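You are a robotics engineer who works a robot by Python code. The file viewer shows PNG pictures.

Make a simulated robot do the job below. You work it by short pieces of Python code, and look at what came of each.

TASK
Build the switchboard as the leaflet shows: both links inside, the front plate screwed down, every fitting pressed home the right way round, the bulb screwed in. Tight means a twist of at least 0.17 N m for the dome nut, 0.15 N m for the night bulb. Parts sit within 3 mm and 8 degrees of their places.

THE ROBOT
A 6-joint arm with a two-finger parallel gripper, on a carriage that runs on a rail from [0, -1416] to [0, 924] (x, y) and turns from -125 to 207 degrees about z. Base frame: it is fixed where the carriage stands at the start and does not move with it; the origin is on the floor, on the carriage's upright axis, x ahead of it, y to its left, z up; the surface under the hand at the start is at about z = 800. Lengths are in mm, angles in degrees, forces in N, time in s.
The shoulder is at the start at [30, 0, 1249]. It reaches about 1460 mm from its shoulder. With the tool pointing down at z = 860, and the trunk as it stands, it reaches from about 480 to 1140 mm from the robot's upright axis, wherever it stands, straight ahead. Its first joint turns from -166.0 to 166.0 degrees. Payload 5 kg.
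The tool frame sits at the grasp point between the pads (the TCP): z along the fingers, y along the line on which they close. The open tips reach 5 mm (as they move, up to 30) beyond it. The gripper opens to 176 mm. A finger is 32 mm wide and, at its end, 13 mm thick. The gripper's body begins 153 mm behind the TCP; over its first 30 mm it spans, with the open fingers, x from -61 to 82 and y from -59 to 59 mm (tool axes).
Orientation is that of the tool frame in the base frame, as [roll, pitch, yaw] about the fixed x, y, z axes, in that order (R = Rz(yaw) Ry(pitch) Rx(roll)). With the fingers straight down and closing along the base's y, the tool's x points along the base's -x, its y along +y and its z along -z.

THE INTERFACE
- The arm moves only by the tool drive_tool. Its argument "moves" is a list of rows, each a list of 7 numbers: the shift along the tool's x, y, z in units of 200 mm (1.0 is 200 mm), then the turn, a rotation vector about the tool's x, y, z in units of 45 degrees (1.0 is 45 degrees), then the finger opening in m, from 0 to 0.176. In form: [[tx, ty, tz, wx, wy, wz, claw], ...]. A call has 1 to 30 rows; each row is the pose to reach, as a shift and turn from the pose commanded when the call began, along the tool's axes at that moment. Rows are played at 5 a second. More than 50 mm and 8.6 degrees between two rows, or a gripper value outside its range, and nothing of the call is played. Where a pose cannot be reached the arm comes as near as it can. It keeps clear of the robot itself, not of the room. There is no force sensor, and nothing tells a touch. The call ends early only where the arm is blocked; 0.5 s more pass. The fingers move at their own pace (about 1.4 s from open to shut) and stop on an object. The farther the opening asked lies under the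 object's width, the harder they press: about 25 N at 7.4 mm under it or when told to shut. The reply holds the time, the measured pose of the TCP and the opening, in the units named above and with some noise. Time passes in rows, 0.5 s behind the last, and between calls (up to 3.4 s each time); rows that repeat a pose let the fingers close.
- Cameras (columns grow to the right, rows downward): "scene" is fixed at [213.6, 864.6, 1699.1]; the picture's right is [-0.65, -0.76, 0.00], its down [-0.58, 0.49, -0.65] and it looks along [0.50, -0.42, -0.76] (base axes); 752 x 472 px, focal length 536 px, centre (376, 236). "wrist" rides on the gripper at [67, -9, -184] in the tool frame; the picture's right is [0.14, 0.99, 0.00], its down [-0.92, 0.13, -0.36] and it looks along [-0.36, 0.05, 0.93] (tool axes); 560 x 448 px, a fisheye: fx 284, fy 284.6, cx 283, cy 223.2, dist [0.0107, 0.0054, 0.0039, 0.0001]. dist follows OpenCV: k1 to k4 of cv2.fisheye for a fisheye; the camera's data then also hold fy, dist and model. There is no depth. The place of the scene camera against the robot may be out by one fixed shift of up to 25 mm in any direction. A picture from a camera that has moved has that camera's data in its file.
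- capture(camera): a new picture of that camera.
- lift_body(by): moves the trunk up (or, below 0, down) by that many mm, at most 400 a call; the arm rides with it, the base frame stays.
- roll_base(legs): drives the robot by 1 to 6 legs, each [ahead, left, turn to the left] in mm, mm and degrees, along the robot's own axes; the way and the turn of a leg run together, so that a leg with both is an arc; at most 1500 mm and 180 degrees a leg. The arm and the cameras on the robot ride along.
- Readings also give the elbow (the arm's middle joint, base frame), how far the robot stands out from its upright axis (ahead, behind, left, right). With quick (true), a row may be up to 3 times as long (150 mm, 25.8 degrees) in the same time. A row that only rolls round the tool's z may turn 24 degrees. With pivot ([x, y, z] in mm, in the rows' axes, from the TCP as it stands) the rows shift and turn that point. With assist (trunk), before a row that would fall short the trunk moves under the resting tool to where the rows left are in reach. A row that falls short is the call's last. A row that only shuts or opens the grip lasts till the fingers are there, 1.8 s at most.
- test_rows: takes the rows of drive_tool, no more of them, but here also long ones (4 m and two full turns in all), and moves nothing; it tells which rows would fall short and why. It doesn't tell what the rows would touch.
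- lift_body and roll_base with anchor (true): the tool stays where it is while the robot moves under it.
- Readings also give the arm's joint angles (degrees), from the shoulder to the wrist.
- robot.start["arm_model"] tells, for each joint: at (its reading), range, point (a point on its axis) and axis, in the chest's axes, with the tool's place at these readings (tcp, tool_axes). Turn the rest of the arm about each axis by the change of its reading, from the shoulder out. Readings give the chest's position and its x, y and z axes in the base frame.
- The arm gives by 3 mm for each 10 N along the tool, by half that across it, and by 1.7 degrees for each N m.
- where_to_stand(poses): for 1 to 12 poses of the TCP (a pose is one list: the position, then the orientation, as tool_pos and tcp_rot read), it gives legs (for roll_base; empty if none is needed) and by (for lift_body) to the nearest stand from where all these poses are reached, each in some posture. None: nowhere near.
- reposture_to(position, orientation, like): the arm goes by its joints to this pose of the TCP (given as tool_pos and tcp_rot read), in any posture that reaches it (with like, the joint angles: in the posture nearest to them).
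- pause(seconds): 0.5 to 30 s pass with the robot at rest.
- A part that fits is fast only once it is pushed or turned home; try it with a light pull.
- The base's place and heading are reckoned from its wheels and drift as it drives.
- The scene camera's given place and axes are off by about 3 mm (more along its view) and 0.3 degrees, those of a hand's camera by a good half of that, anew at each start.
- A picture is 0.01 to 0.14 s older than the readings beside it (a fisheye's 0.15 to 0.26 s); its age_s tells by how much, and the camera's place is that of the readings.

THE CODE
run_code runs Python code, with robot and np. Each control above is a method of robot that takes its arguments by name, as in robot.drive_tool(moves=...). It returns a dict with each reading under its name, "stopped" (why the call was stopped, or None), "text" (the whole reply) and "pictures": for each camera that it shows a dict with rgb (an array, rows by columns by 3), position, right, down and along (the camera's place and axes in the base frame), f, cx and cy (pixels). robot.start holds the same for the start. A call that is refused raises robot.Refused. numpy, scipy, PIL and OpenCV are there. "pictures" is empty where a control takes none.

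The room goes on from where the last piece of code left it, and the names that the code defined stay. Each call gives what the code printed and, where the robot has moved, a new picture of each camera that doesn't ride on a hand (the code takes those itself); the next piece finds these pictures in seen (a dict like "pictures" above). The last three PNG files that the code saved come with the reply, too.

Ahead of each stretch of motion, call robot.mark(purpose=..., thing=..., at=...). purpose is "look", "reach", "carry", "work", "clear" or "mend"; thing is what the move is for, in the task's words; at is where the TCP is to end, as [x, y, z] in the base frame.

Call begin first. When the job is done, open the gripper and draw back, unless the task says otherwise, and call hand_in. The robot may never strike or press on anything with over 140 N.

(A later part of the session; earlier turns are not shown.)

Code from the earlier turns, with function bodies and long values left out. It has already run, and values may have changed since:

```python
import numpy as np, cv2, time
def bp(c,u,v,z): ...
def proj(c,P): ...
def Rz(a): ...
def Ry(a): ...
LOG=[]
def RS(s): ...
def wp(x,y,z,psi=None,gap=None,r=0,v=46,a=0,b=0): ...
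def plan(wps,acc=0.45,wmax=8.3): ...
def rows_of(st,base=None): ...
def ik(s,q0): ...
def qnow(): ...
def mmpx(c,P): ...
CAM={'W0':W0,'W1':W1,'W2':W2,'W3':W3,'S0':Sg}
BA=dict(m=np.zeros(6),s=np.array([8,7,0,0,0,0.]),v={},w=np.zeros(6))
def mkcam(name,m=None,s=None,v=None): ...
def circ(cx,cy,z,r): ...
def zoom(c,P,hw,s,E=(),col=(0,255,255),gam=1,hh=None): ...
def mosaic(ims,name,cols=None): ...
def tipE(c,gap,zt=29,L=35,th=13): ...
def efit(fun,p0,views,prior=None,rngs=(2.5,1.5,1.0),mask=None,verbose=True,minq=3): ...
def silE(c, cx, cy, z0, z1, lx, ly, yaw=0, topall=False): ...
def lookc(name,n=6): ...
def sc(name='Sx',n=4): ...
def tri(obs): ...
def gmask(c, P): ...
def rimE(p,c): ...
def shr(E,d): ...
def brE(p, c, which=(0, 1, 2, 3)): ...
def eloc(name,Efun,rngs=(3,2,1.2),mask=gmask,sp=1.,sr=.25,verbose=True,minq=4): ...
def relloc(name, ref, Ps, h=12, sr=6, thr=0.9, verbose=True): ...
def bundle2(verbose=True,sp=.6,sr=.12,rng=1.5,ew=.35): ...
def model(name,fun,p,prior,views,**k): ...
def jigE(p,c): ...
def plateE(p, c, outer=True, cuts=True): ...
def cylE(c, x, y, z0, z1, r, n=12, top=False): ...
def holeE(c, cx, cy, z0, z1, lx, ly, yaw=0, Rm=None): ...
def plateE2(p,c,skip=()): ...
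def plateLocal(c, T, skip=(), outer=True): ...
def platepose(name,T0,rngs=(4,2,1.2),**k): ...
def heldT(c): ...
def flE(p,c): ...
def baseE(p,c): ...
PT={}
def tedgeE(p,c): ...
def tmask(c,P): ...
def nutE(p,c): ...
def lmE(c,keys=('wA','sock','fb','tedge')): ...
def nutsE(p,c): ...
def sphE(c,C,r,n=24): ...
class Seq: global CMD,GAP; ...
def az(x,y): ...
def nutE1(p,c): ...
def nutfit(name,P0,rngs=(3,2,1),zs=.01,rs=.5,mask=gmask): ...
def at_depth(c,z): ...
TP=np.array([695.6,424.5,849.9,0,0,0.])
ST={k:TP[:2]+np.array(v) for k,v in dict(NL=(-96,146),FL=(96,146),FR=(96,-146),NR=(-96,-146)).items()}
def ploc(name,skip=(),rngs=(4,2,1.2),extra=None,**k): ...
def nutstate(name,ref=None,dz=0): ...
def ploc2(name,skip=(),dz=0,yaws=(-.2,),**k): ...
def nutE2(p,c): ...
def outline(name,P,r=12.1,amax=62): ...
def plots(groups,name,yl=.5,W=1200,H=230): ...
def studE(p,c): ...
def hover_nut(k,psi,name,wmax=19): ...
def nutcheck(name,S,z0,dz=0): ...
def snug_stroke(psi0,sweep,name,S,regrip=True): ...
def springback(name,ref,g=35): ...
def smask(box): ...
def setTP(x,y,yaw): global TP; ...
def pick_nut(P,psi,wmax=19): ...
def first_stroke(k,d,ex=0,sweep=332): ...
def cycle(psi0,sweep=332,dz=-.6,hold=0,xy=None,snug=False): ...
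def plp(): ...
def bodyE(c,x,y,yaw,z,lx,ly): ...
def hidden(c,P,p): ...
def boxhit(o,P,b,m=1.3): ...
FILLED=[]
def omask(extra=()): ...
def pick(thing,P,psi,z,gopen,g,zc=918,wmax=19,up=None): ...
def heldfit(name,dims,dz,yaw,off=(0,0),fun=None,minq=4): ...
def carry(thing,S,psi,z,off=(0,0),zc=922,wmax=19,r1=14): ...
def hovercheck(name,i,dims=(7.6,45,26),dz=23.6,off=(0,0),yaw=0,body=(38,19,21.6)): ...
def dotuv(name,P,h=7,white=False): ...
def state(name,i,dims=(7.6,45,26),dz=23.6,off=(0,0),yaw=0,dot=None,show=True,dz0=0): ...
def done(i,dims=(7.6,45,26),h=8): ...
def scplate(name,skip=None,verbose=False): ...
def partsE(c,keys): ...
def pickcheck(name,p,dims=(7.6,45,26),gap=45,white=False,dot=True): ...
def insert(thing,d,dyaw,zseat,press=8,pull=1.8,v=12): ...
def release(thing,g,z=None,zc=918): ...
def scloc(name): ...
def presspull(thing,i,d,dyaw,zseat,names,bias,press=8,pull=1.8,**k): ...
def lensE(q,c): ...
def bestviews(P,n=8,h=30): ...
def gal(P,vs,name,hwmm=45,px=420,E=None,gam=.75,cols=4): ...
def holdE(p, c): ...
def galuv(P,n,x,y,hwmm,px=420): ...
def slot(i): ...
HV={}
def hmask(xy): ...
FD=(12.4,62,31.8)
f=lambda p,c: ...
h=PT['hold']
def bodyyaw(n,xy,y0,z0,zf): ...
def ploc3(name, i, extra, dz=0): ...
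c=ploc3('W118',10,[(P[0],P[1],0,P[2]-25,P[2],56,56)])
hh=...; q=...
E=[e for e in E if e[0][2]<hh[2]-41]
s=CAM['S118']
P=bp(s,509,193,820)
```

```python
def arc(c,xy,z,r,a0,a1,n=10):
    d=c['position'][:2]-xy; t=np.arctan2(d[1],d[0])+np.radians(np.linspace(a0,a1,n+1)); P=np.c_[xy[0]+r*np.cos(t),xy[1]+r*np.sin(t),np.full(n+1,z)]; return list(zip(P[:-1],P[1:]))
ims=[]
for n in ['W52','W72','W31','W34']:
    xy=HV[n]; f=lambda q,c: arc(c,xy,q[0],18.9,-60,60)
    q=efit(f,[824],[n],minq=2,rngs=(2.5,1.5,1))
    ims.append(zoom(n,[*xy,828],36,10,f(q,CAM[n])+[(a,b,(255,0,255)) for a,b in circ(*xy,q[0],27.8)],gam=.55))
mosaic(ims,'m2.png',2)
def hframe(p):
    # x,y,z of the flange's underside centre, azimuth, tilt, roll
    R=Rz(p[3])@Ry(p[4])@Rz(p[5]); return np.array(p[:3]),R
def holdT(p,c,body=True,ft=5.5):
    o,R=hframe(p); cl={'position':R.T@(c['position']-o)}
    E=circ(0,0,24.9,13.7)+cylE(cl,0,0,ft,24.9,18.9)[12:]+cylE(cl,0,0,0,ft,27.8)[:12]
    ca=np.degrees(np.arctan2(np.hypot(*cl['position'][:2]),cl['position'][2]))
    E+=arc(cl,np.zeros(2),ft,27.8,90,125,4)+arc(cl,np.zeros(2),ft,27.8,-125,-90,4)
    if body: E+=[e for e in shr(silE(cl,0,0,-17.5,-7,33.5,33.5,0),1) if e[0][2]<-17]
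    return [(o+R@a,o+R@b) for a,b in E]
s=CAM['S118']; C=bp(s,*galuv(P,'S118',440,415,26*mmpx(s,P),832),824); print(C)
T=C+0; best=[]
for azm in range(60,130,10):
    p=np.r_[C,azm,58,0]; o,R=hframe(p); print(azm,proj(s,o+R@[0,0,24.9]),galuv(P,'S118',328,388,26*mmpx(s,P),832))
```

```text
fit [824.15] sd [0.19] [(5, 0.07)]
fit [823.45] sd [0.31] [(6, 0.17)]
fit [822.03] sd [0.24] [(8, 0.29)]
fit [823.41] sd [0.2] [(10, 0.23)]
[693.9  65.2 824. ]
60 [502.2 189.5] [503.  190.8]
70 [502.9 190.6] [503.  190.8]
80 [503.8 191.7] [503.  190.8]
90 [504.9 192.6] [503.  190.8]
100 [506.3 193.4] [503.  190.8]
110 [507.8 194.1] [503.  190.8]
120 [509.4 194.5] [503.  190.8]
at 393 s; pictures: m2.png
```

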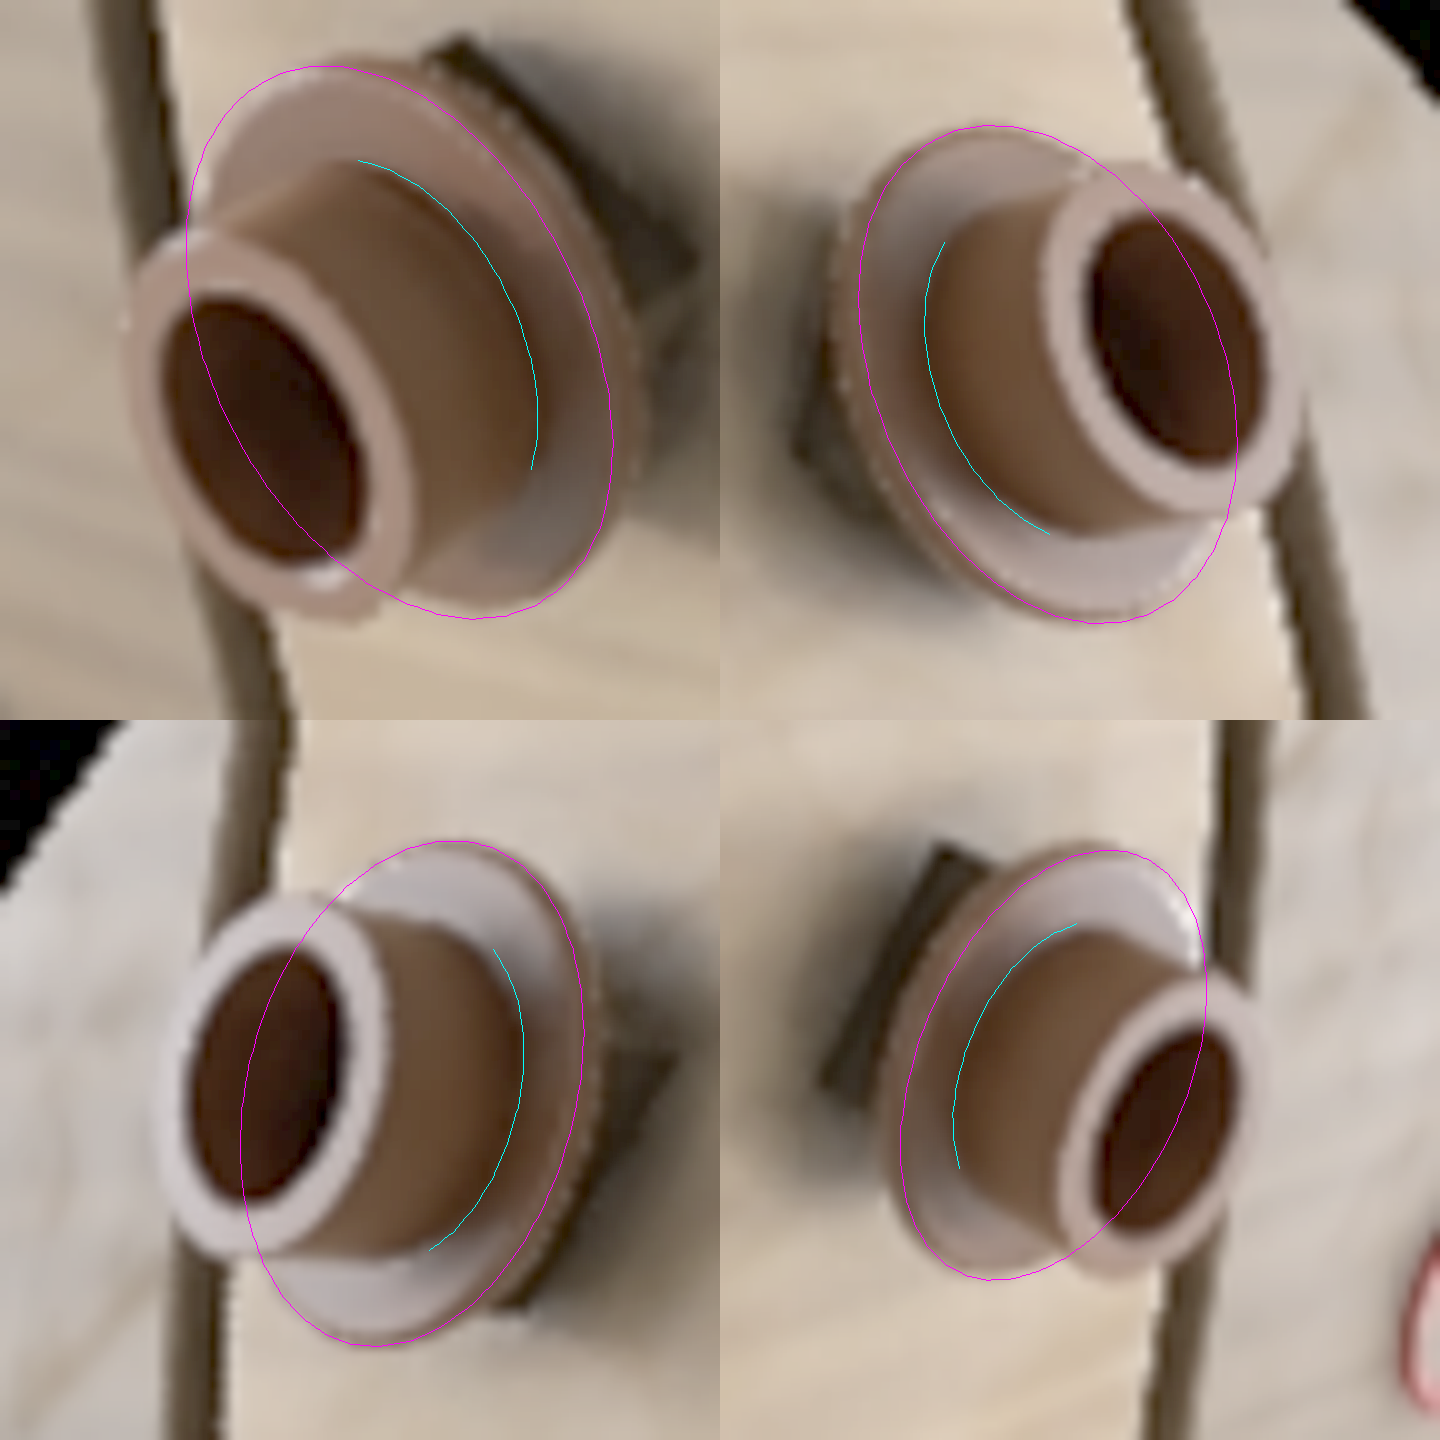

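```python
def holdT(p,c,body=True,ft=3.7):
    o,R=hframe(p); cl={'position':R.T@(c['position']-o)}
    E=circ(0,0,24.9,13.7)+cylE(cl,0,0,ft,24.9,18.9)[12:]+cylE(cl,0,0,0,ft,27.8)[:12]
    E+=arc(cl,np.zeros(2),ft,27.8,90,125,4)+arc(cl,np.zeros(2),ft,27.8,-125,-90,4)
    if body: E+=[e for e in shr(silE(cl,0,0,-17.5,-7,33.5,33.5,0),1) if e[0][2]<-17]
    return [(o+R@a,o+R@b) for a,b in E]
def rest(q): return np.array([q[0],q[1],800.4+27.8*np.sin(np.radians(q[3])),q[2],q[3],0])
q=efit(lambda q,c:holdT(rest(q),c,False),[693.9,65.2,72,58],['S118'],prior=[5,5,10,5],minq=4,rngs=(2,1.5,1))
p=rest(q); HP=p; print(p)
c=CAM['W118']
mosaic([zoom('S118',P,26,16,holdT(p,s),gam=.6),zoom('W118',P,52,8,holdT(p,c),gam=.6)],'m.png')
import json
print(robot.start['arm_model'])
```

```text
fit [692.93  65.67  68.93  59.17] sd [0.28 0.18 0.81 0.59] [(63, 0.11)]
[692.9  65.7 824.3  68.9  59.2   0. ]
{'at': [16.97, 30.7, 0.0, 117.76, 0.0, 31.54, -16.97], 'range': [[-164.0, 164.0], [-84.0, 118.0], [0.0, 0.0], [2.0, 147.0], [-164.0, 164.0], [-115.0, 115.0], [-172.0, 172.0]], 'point': [[30.0, 0.0, -178.0], [30.0, 0.0, 0.0], [125.2, -29.0, 167.6], [384.2, -108.1, 535.6], [496.2, -142.3, 430.8], [656.3, -191.1, 158.2], [656.3, -191.1, 88.2]], 'axis': [[0.0, 0.0, -1.0], [0.2919, 0.9565, 0.0], [0.0, 0.0, 0.0], [0.2919, 0.9565, 0.0], [0.5003, -0.1527, -0.8523], [0.2918, 0.9565, 0.0], [-0.0001, 0.0, -1.0]], 'slides': [False, False, False, False, False, False, False], 'tcp': [656.2, -191.1, -174.8], 'tool_axes': [[-1.0, -0.0001, 0.0001], [-0.0001, 1.0, 0.0], [-0.0001, 0.0, -1.0]]}
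at 393 s; pictures: m.png
```

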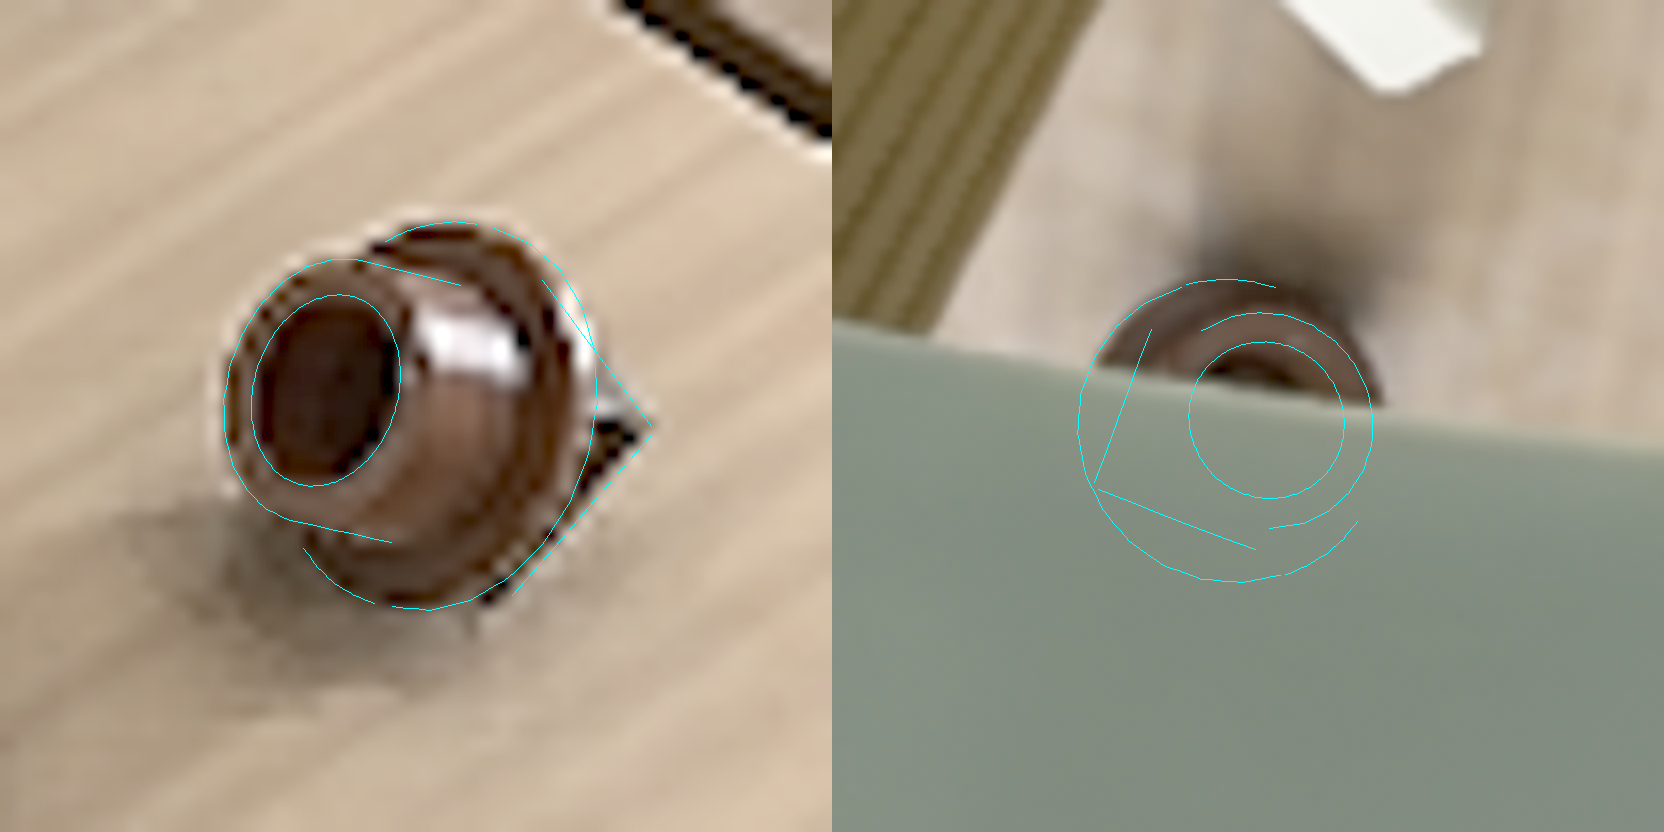

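```python
def gpts(gap):
    L=[]
    for d in range(0,181,10):
        for sx in(-1,1):
            for sy in(-1,1):
                for o in (0,min(13+.35*d,45)): L.append((sx*(16 if d<20 else 24),sy*(gap/2+o),29.5-d))
    for z in range(-153,-270,-16):
        for x in np.linspace(-61 if z>-200 else -105,82 if z>-165 else 110,7):
            for y in (-62,-30,0,30,62): L.append((x,y,z))
    for z in range(-270,-410,-20):
        for t in np.arange(0,6.28,.4): L.append((72*np.cos(t),72*np.sin(t),z))
    return np.array(L,float)
def hmap(Q):
    x,y=Q[:,0],Q[:,1]; H=np.full(len(Q),800.)
    H[(x>565)&(x<825)&(y>245)&(y<605)]=813; H[(x>580)&(x<810)&(y>259)&(y<589)]=851
    H[(x>615)&(x<767)&(y>285)&(y<562)]=873
    for k in ST: H[np.hypot(x-ST[k][0],y-ST[k][1])<17]=869
    H[np.hypot(x-703.8,y-179.7)<34]=827; H[np.hypot(x-812,y-4)<28]=882; H[(x>865)&(y>15)&(y<285)]=816
    return H
def clear(st):
    q=qnow(); out=[]
    for s,g in st:
        Q=s[:3]+gpts(g)@RS(s).T; d=Q[:,2]-hmap(Q); q=ik(s,q); out.append(np.r_[s,d.min(),q])
    return np.array(out)
o,R=hframe(HP); ax=R[:,2]
def onax(s,o=None,ax_=None): return (hframe(HP)[0]+hframe(HP)[1][:,2]*s)
pre=onax(36+42); gr=onax(36)
st=plan([wp(728,290,935,-70,gap=54,r=25,b=0),wp(722,180,925,45,r=35,b=32),wp(*pre,HP[3],b=HP[4],v=30)],wmax=17)
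with np.printoptions(precision=0,suppress=True,linewidth=160): print(clear(st+[(np.r_[gr,HP[3],0,HP[4]],54)]))
print(robot.test_rows(moves=rows_of(st+[(np.r_[gr,HP[3],0,HP[4]],54)]))['text'])
```

```text
[[730. 320. 916. -86.   0.   0.  14.   7.  33. 111.   0.  36.  78.]
 [729. 300. 927. -75.   0.   0.  25.   9.  32. 110.   1.  38.  65.]
 [728. 280. 933. -59.   0.   3.  31.  12.  33. 108.   4.  41.  44.]
 [727. 264. 933. -43.   0.   7.  28.  14.  35. 104.   5.  47.  26.]
 [726. 249. 931. -28.   0.  12.  33.  14.  37. 100.   3.  54.  11.]
 [725. 234. 930. -12.   0.  16.  46.  14.  39.  96.  -1.  61.  -2.]
 [724. 220. 929.   4.   0.  21.  44.  13.  41.  93.  -6.  65. -13.]
 [723. 204. 927.  19.   0.  25.  66.  11.  43.  92. -13.  68. -23.]
 [722. 188. 921.  34.   0.  31.  61.   9.  44.  92. -22.  69. -30.]
 [721. 169. 910.  49.   0.  38.  50.   6.  46.  95. -33.  68. -34.]
 [719. 150. 889.  59.   0.  48.  31.   3.  49.  97. -45.  69. -32.]
 [718. 134. 871.  66.   0.  56.  19.   2.  52. 100. -55.  70. -28.]
 [717. 128. 864.  69.   0.  59.   4.   1.  53. 101. -59.  71. -26.]
 [704.  95. 843.  69.   0.  59. -17.   4.  54. 103. -62.  68. -24.]]
every row is in reach
at 393 s; pictures: scene
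```

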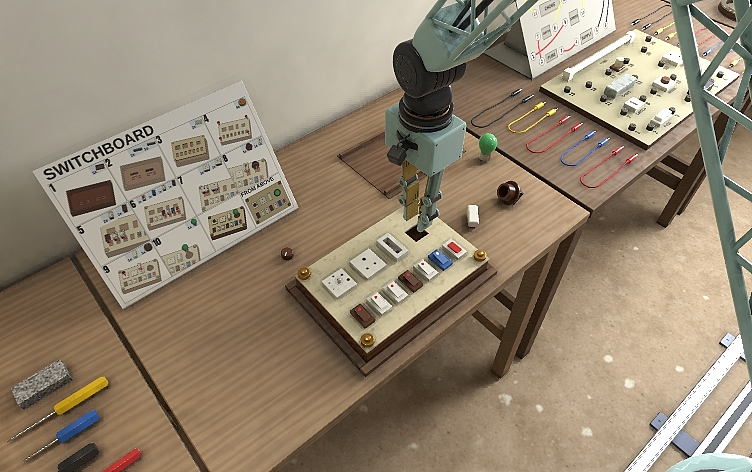

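```python
pairs={'S77':np.array([600.4,278.4,882.6,-179.3,0,0]),'S78':CAM['W78']['cmd'],'S83':CAM['W83']['cmd'],'S89':CAM['W89']['cmd'],'S117':CAM['W117']['cmd'],'S109':CAM['W109']['cmd']}
def tbox(s,x0,x1,y0,y1,z0,z1,col=(0,255,255)):
    R=RS(s); V=[s[:3]+R@np.array([x,y,z]) for x in(x0,x1) for y in(y0,y1) for z in(z0,z1)]
    return [(V[i],V[j],col) for i in range(8) for j in range(i) if bin(i^j).count('1')==1]
ims=[]
for n,s_ in pairs.items():
    CAM[n]=mkcam(n); ims.append(zoom(n,s_[:3]+[0,0,190],92,3,tbox(s_,-61,61,-59,59,-153,-245),gam=.7))
mosaic(ims,'m.png',3)
```

```text
at 393 s; pictures: m.png
```

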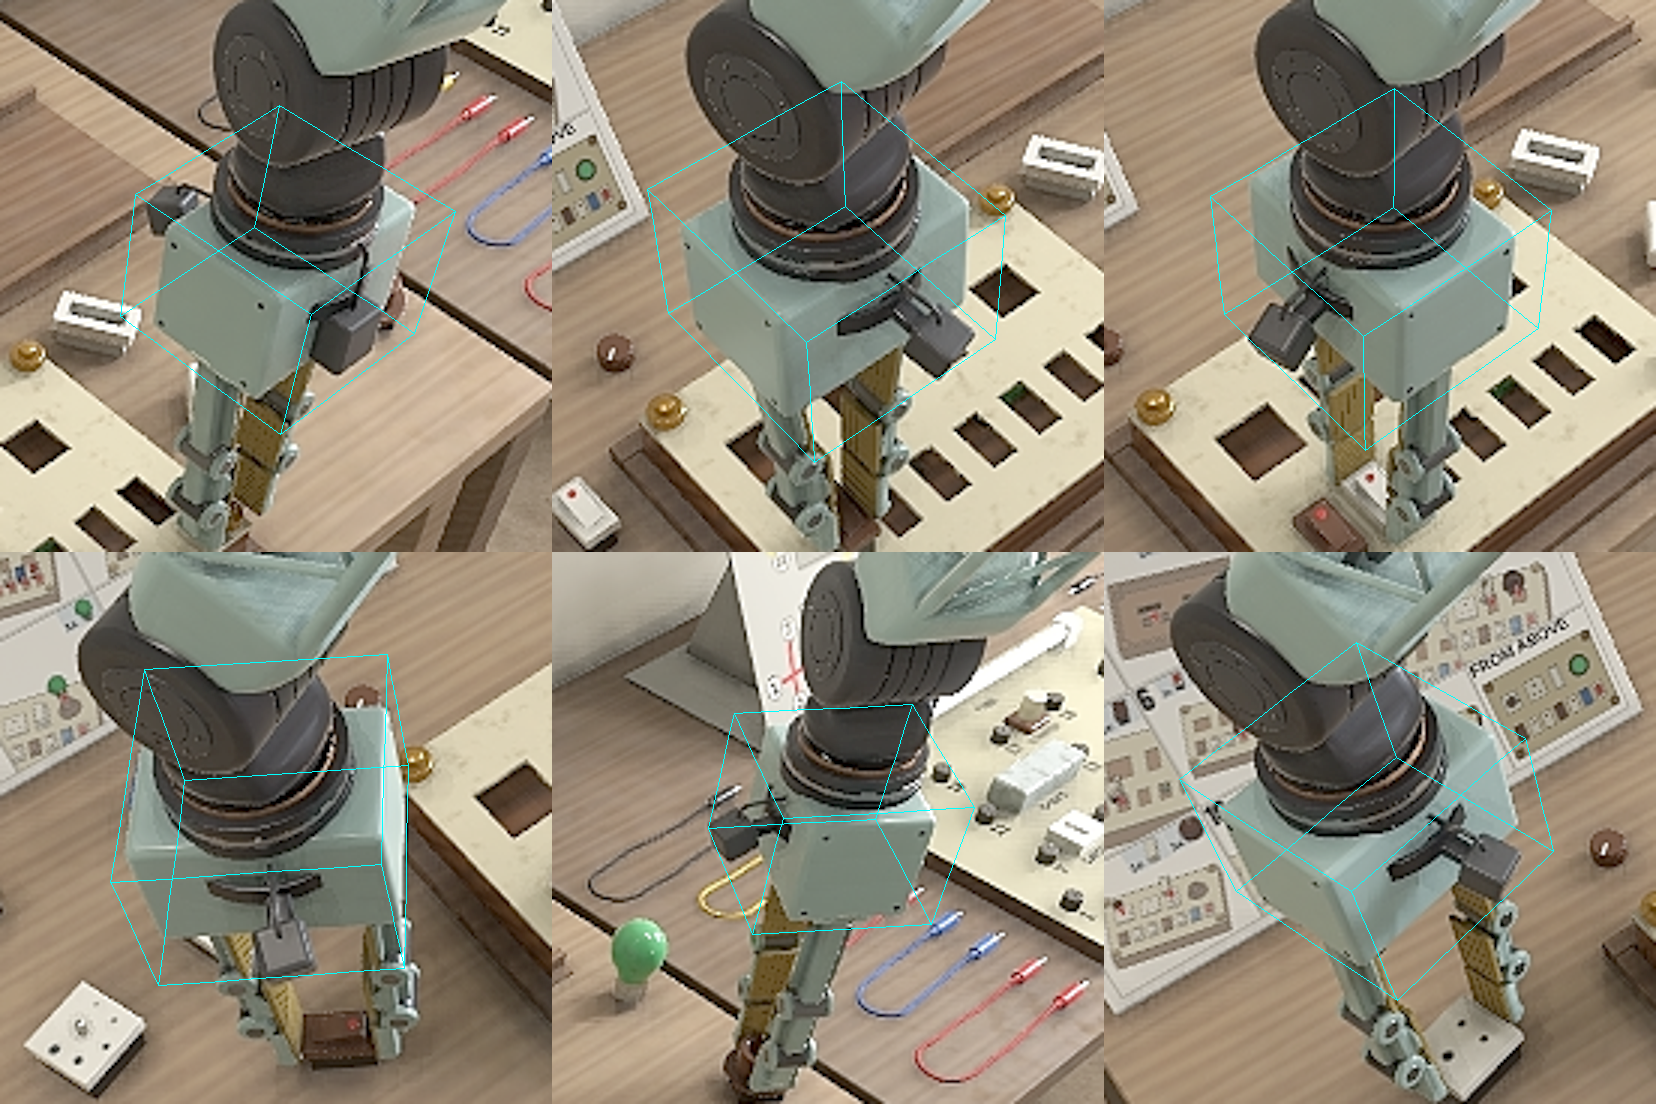

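```python
def gpts(gap):
    L=[]
    for d in range(0,181,10):
        for sx in(-1,1):
            for sy in(-1,1):
                for o in (0,min(13+.35*d,40)): L.append((sx*(16 if d<20 else 24),sy*(gap/2+o),29.5-d))
    for z in range(-153,-245,-10):
        for x in np.linspace(-44,44,7):
            for y in np.linspace(-60,60,9): L.append((x,y,z))
        for y in (-25,0,25): L+=[(-63,y,z),(95,y,z)]
    for z in range(-245,-410,-20):
        for t in np.arange(0,6.28,.3): L.append((62*np.cos(t),62*np.sin(t),z))
    return np.array(L,float)
W=[wp(728,290,935,-70,gap=54,r=25,b=0),wp(722,180,925,45,r=35,b=32),wp(*pre,HP[3],b=HP[4],v=30)]
st=plan(W,wmax=17)
with np.printoptions(precision=0,suppress=True,linewidth=160): print(clear(st+[(np.r_[onax(55),HP[3],0,HP[4]],54),(np.r_[gr,HP[3],0,HP[4]],54)]))
s_=np.r_[gr,HP[3],0,HP[4]]; G=gpts(54); Q=s_[:3]+G@RS(s_).T; d=Q[:,2]-hmap(Q); k=np.argsort(d)[:12]; print(np.c_[G[k],Q[k],d[k]])
```

```text
[[730. 320. 916. -86.   0.   0.  14.   7.  33. 111.   0.  36.  78.]
 [729. 300. 927. -75.   0.   0.  25.   9.  32. 110.   1.  38.  65.]
 [728. 280. 933. -59.   0.   3.  31.  12.  33. 108.   4.  41.  44.]
 [727. 264. 933. -43.   0.   7.  28.  14.  35. 104.   5.  47.  26.]
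 [726. 249. 931. -28.   0.  12.  33.  14.  37. 100.   3.  54.  11.]
 [725. 234. 930. -12.   0.  16.  46.  14.  39.  96.  -1.  61.  -2.]
 [724. 220. 929.   4.   0.  21.  44.  13.  41.  93.  -6.  65. -13.]
 [723. 204. 927.  19.   0.  25.  66.  11.  43.  92. -13.  68. -23.]
 [722. 188. 921.  34.   0.  31.  61.   9.  44.  92. -22.  69. -30.]
 [721. 169. 910.  49.   0.  38.  50.   6.  46.  95. -33.  68. -34.]
 [719. 150. 889.  59.   0.  48.  31.   3.  49.  97. -45.  69. -32.]
 [718. 134. 871.  66.   0.  56.  19.   2.  52. 100. -55.  70. -28.]
 [717. 128. 864.  69.   0.  59.  16.   1.  53. 101. -59.  71. -26.]
 [710. 110. 852.  69.   0.  59.  14.   2.  53. 102. -60.  69. -25.]
 [704.  95. 843.  69.   0.  59.  13.   4.  54. 103. -62.  68. -24.]]
[[ -63.   -25.  -183.   795.5  262.3  882.4   13.4]
 [ -16.   -27.    29.5  723.1   68.8  813.9   13.9]
 [ -16.    27.    29.5  672.7   88.2  813.9   13.9]
 [ -16.   -40.    29.5  735.2   64.2  813.9   13.9]
 [ -16.    40.    29.5  660.6   92.9  813.9   13.9]
 [ -63.    25.  -193.   751.9  288.3  887.5   14.5]
 [ -24.    27.   -40.5  695.8  148.2  842.9   15.9]
 [ -24.   -47.     9.5  749.4   81.5  817.2   17.2]
 [ -24.    47.     9.5  661.7  115.3  817.2   17.2]
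 [ -24.   -27.     9.5  730.7   88.7  817.2   17.2]
 [ -24.    27.     9.5  680.3  108.1  817.2   17.2]
 [ -63.   -25.  -193.   798.6  270.3  887.5   18.5]]
at 393 s; pictures: none, as the robot has not moved
```

```python
robot.mark(purpose='mend',thing='lamp holder',at=[float(v) for v in gr])
Seq().go(*W,wmax=15).hold(1).run(quick=True)
c=lookc('W119'); s=sc('S119',8)
print(c['position'])
mosaic([zoom('W119',HP[:3],70,6,holdT(HP,c)+tipE(c,54,29.5),gam=.6),zoom('W119',HP[:3],210,2)],'m.png')
```

```text
rows 15 t 395.9 cmd [717.  128.2 864.2  68.9   0.   59.2] err [-2.8 -1.9  2.3] rot err [ 0.1  0.1 -0.1] gap 53.6 J [1.2, 52.6, 0.0, 101.4, -58.8, 70.6, -26.1] chest z 1081.4
[ 769.3  242.2 1014.8]
at 396 s; pictures: scene, m.png
```

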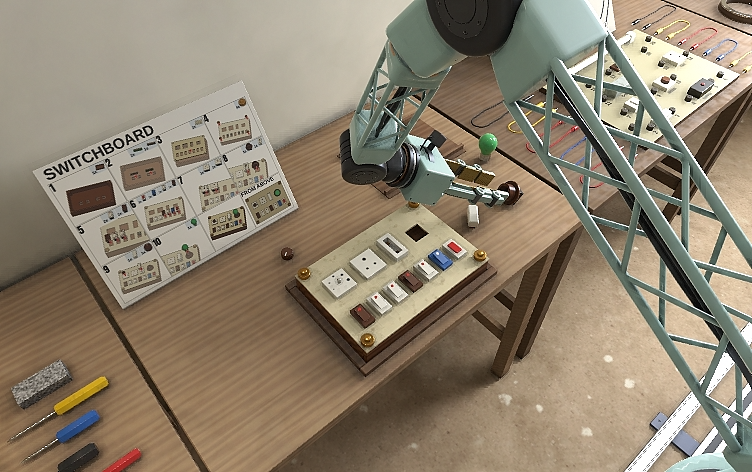

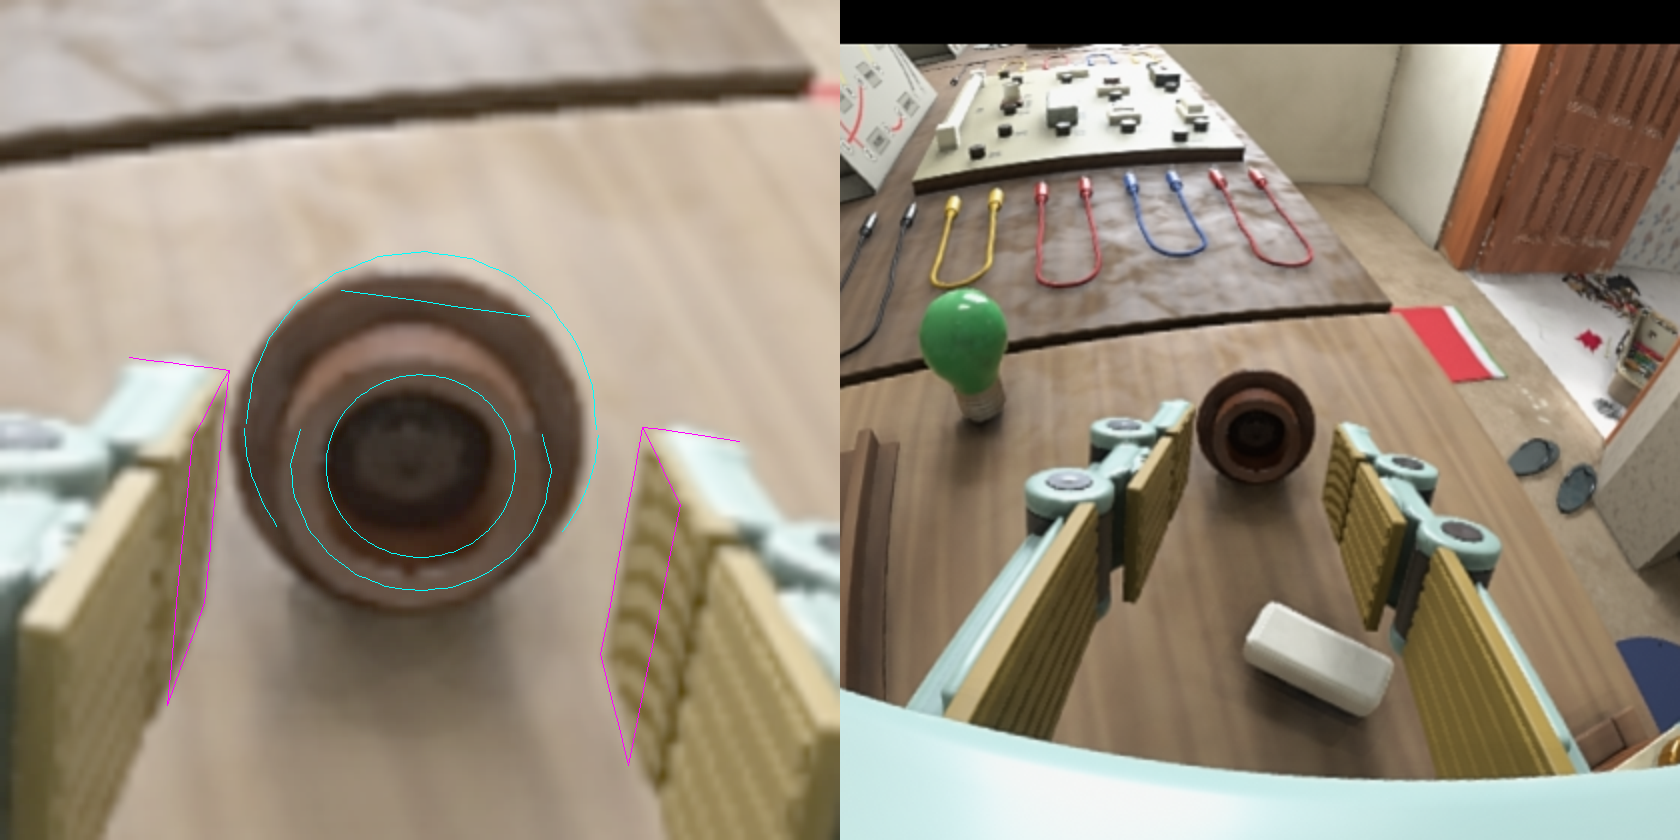

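```python
vs=['W117','W27','W26','W46','W99','S112']
B=efit(lambda p,c:sphE(c,p[:3],p[3]),[812,4,858,22.5],vs,mask=gmask,minq=6,rngs=(4,2.5,1.5,1)); PT['bulb']=B
PT['fc']=pc=efit(flE,PT['fc'],['W71','W47','W72','W113','W117','W99','S112'],prior=[5,5,5,4,4,4,4],mask=gmask,minq=4,rngs=(2.5,1.5,1))
BA['v']['W119']=np.array([-1.5,-.5,1.5,0,0,0])
c=eloc('W119',lambda c:sphE(c,B[:3],B[3])+flE(pc,c),rngs=(4,2.5,1.5,1.2),sp=2.5,sr=.2,mask=None)
u0=bp(c,*galuv(HP[:3],'W119',409,445,70*mmpx(c,HP[:3]),840),HP[2]); print(u0)
for vs in (['W119'],['W119','S118']):
    q=efit(lambda q,c:holdT(rest(q),c,False),[u0[0],u0[1],69,58],vs,prior=[5,5,10,5],minq=3,rngs=(3,2,1.5,1))
q6=efit(lambda q,c:holdT(np.r_[q,0],c,False),rest(q)[:5],['W119','S118'],prior=[5,5,5,10,5],minq=3,rngs=(2,1.5,1))
p=rest(q)
mosaic([zoom('W119',HP[:3],45,9,holdT(p,c),gam=.55),zoom('S118',P,26,16,holdT(p,CAM['S118']),gam=.6),zoom('W119',B[:3],45,9,sphE(c,B[:3],B[3])),zoom('W119',[*pc[:2],820],45,9,flE(pc,c))],'m.png',2)
```

```text
fit [812.48   5.77 859.3   21.58] sd [0.12 0.13 0.29 0.1 ] [(5, 0.2), (12, 0.18), (10, 0.47), (4, 0.43), 0, (10, 0.26)]
fit [703.62 179.9  -44.27 824.72  11.5   53.72  22.26] sd [0.03 0.03 0.06 0.09 0.19 0.08 0.07] [(106, 0.1), (97, 0.17), (87, 0.13), (108, 0.14), (21, 0.45), (28, 0.1), (20, 0.29)]
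W119 90 edge pts, med 0.15 corr [-1.4  -2.18  0.13  0.02  0.01 -0.16]
[696.2  69.5 824.3]
fit [694.29  66.14  70.25  57.96] sd [0.06 0.07 0.19 0.25] [(100, 0.19)]
fit [694.28  66.08  70.84  57.8 ] sd [0.06 0.07 0.19 0.24] [(101, 0.19), (57, 0.21)]
fit [694.05  65.4  823.29  70.71  58.19] sd [0.07 0.15 0.14 0.19 0.24] [(101, 0.18), (59, 0.13)]
at 396 s; pictures: m.png
```

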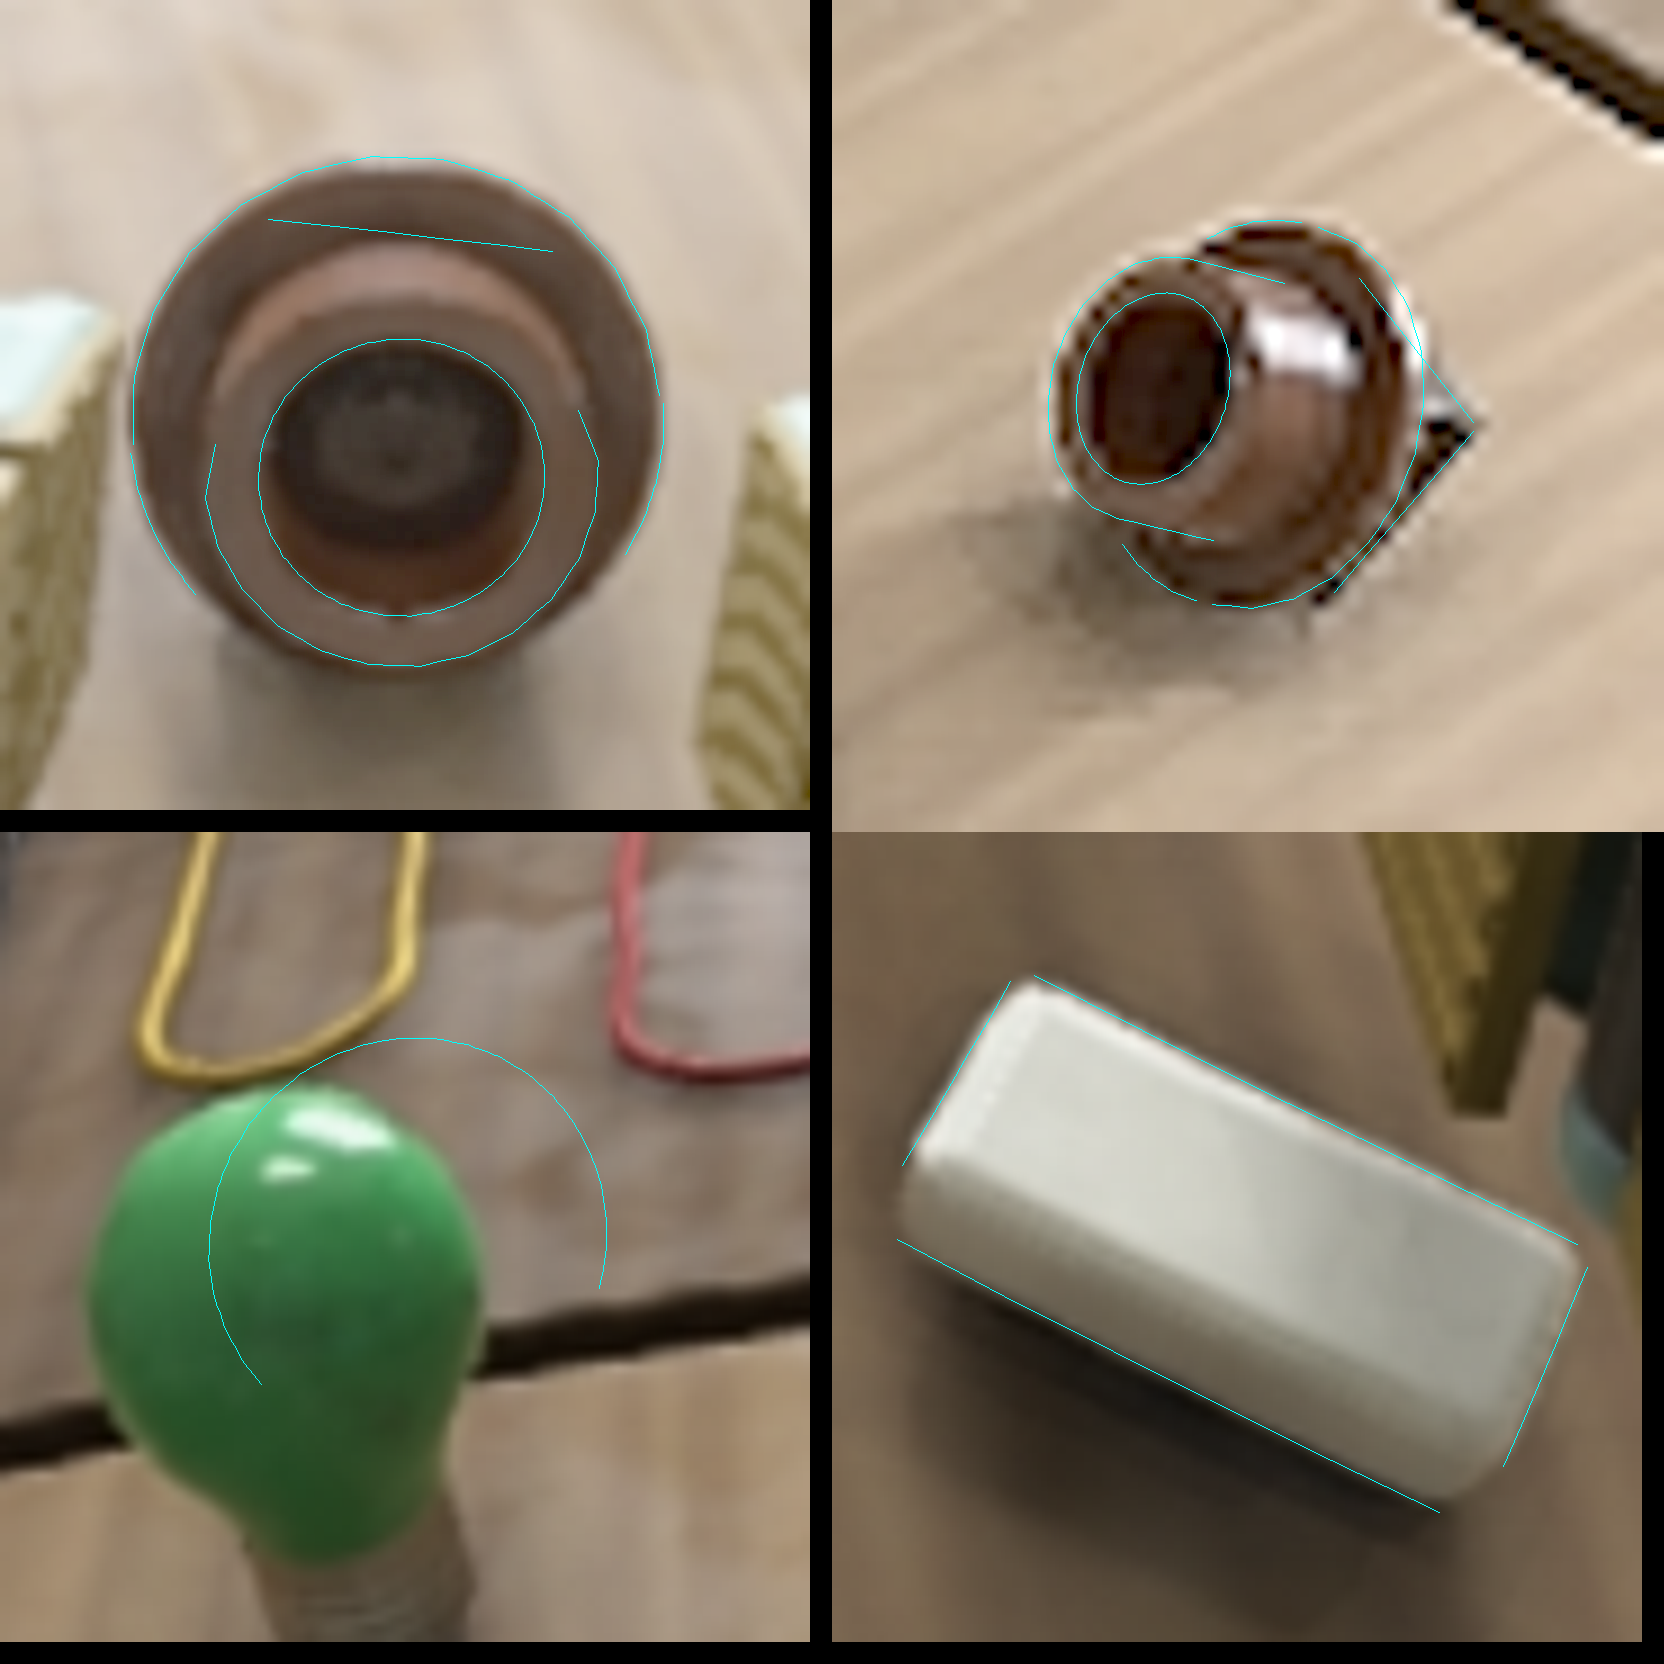

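```python
def greenuv(n,P,hmm=45):
    c=CAM[n]; h=int(hmm/mmpx(c,P)); u,v=np.round(proj(c,P)).astype(int); u0,v0=max(u-h,0),max(v-h,0); I=c['rgb'][v0:v+h,u0:u+h].astype(float)
    M=((I[...,1]-I[...,0]>18)&(I[...,1]-I[...,2]>12)).astype(np.uint8); M=cv2.morphologyEx(M,cv2.MORPH_CLOSE,np.ones((7,7),np.uint8)); D=cv2.distanceTransform(M,cv2.DIST_L2,5); j=np.unravel_index(D.argmax(),D.shape); return np.array([u0+j[1],v0+j[0]])
vs=['W117','W119','W46','W99','S112']
X=tri({n:greenuv(n,B[:3]) for n in vs}); print(X)
B=efit(lambda p,c:sphE(c,p[:3],p[3]),[*X,22.5],['W117','W27','W26','W46','W45','W99','W98','S112'],mask=gmask,minq=6,rngs=(3,2,1.5,1)); PT['bulb']=B
c=eloc('W119',lambda c:sphE(c,B[:3],B[3])+flE(pc,c),rngs=(4,2.5,1.5,1.2),sp=2.5,sr=.2,mask=None)
q=efit(lambda q,c:holdT(rest(q),c,False),q,['W119','S118'],prior=[5,5,10,5],minq=3,rngs=(3,2,1.5,1))
q6=efit(lambda q,c:holdT(np.r_[q,0],c,False),rest(q)[:5],['W119','S118'],prior=[5,5,5,10,5],minq=3,rngs=(2,1.5,1))
gal(B[:3]-[0,0,15],['W117','W119','W27','W26','W46','W45','W99','S112'],'m.png',hwmm=48,E=lambda c:sphE(c,B[:3],B[3]))
```

```text
[826.3  -8.8 846.1]
fit [828.19  -4.5  851.31  20.51] sd [0.1  0.11 0.19 0.09] [(3, 0.44), (8, 0.52), (7, 0.22), (4, 0.58), (15, 0.34), (6, 0.52), (9, 0.43), (21, 0.39)]
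W119 99 edge pts, med 0.13 corr [-1.5  -2.24 -0.    0.04  0.01 -0.23]
fit [694.21  66.21  70.97  57.6 ] sd [0.06 0.07 0.19 0.23] [(100, 0.18), (58, 0.19)]
fit [693.97  65.59 823.36  70.73  58.08] sd [0.07 0.15 0.14 0.19 0.25] [(100, 0.18), (61, 0.14)]
at 396 s; pictures: m.png
```

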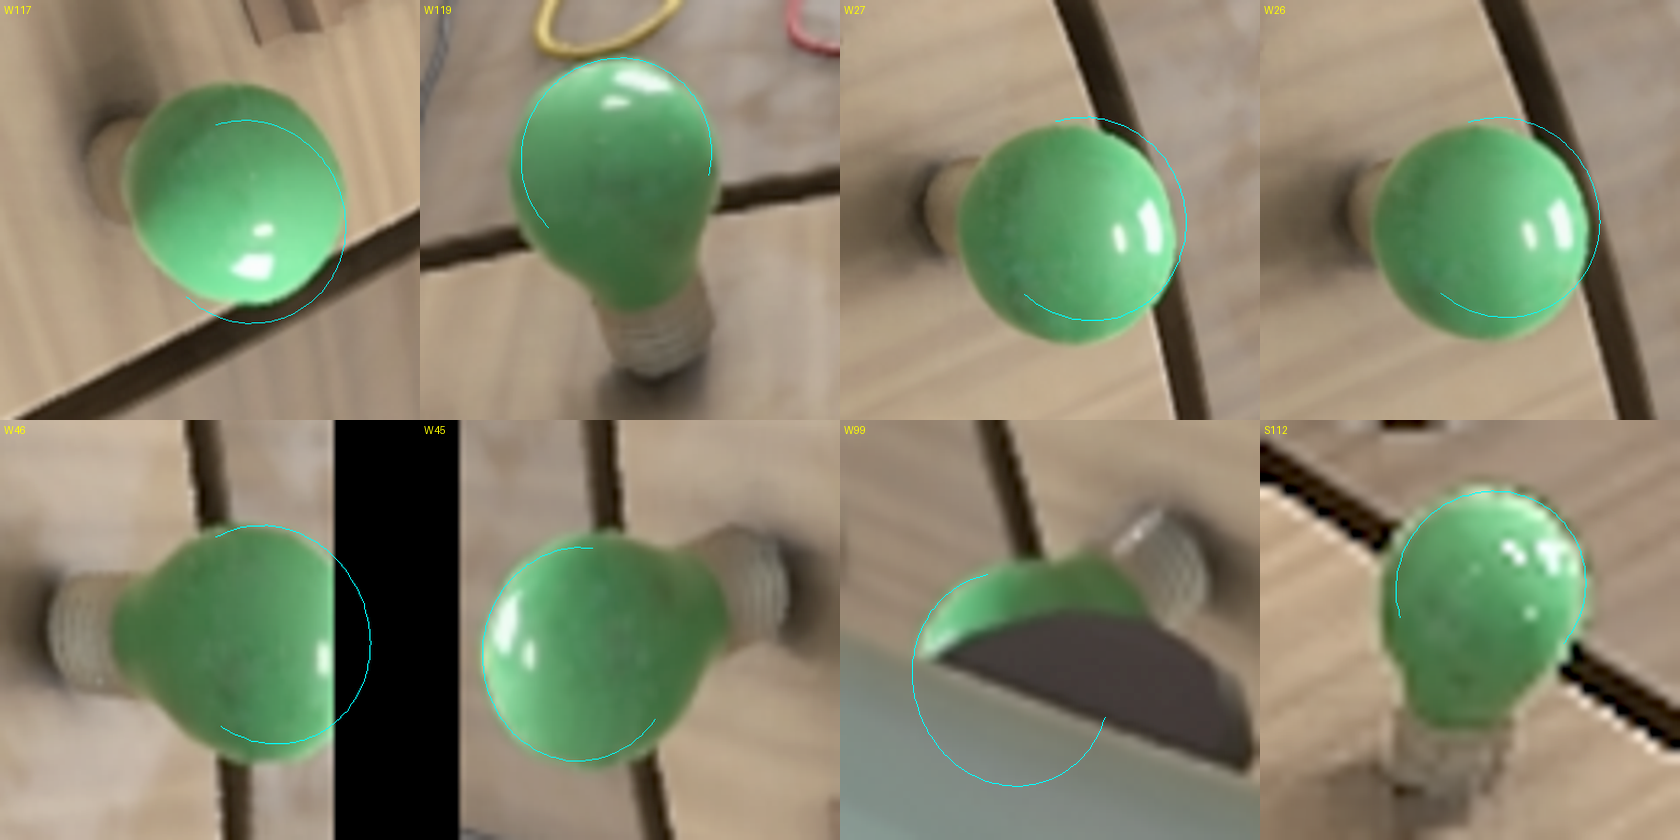

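```python
P1=B[:3]-[0,0,15]
ob={'W117':(237,193),'W119':(615,168),'W27':(1066,234),'W26':(1481,232),'W45':(593,649),'S112':(1484,596)}
X=tri({n:galuv(P1,n,*xy,48) for n,xy in ob.items()}); print(X)
B=efit(lambda p,c:sphE(c,p[:3],p[3]),[*X,22.5],['W117','W27','W26','W46','W45','S112'],mask=gmask,minq=5,rngs=(3,2,1.5,1)); PT['bulb']=B
c=eloc('W119',lambda c:sphE(c,B[:3],B[3])+flE(pc,c),rngs=(4,2.5,1.5,1.2),sp=2.5,sr=.2,mask=None)
q=efit(lambda q,c:holdT(rest(q),c,False),q,['W119','S118'],prior=[5,5,10,5],minq=3,rngs=(3,2,1.5,1))
q6=efit(lambda q,c:holdT(np.r_[q,0],c,False),rest(q)[:5],['W119','S118'],prior=[5,5,5,10,5],minq=3,rngs=(2,1.5,1))
gal(P1,['W117','W119','W27','W26','W46','W45','W99','S112'],'m.png',hwmm=48,E=lambda c:sphE(c,B[:3],B[3]))
```

```text
[827.1   1.4 852.1]
fit [827.29   1.26 852.33  21.84] sd [0.04 0.05 0.11 0.04] [(28, 0.21), (46, 0.23), (30, 0.24), (10, 0.28), (15, 0.42), (24, 0.53)]
W119 104 edge pts, med 0.16 corr [-1.68 -2.4  -0.42  0.1   0.04 -0.3 ]
fit [694.13  66.53  70.89  57.33] sd [0.06 0.07 0.19 0.24] [(100, 0.21), (59, 0.19)]
fit [693.91  65.95 823.31  70.74  57.79] sd [0.08 0.15 0.14 0.19 0.26] [(101, 0.19), (60, 0.16)]
at 396 s; pictures: m.png
```

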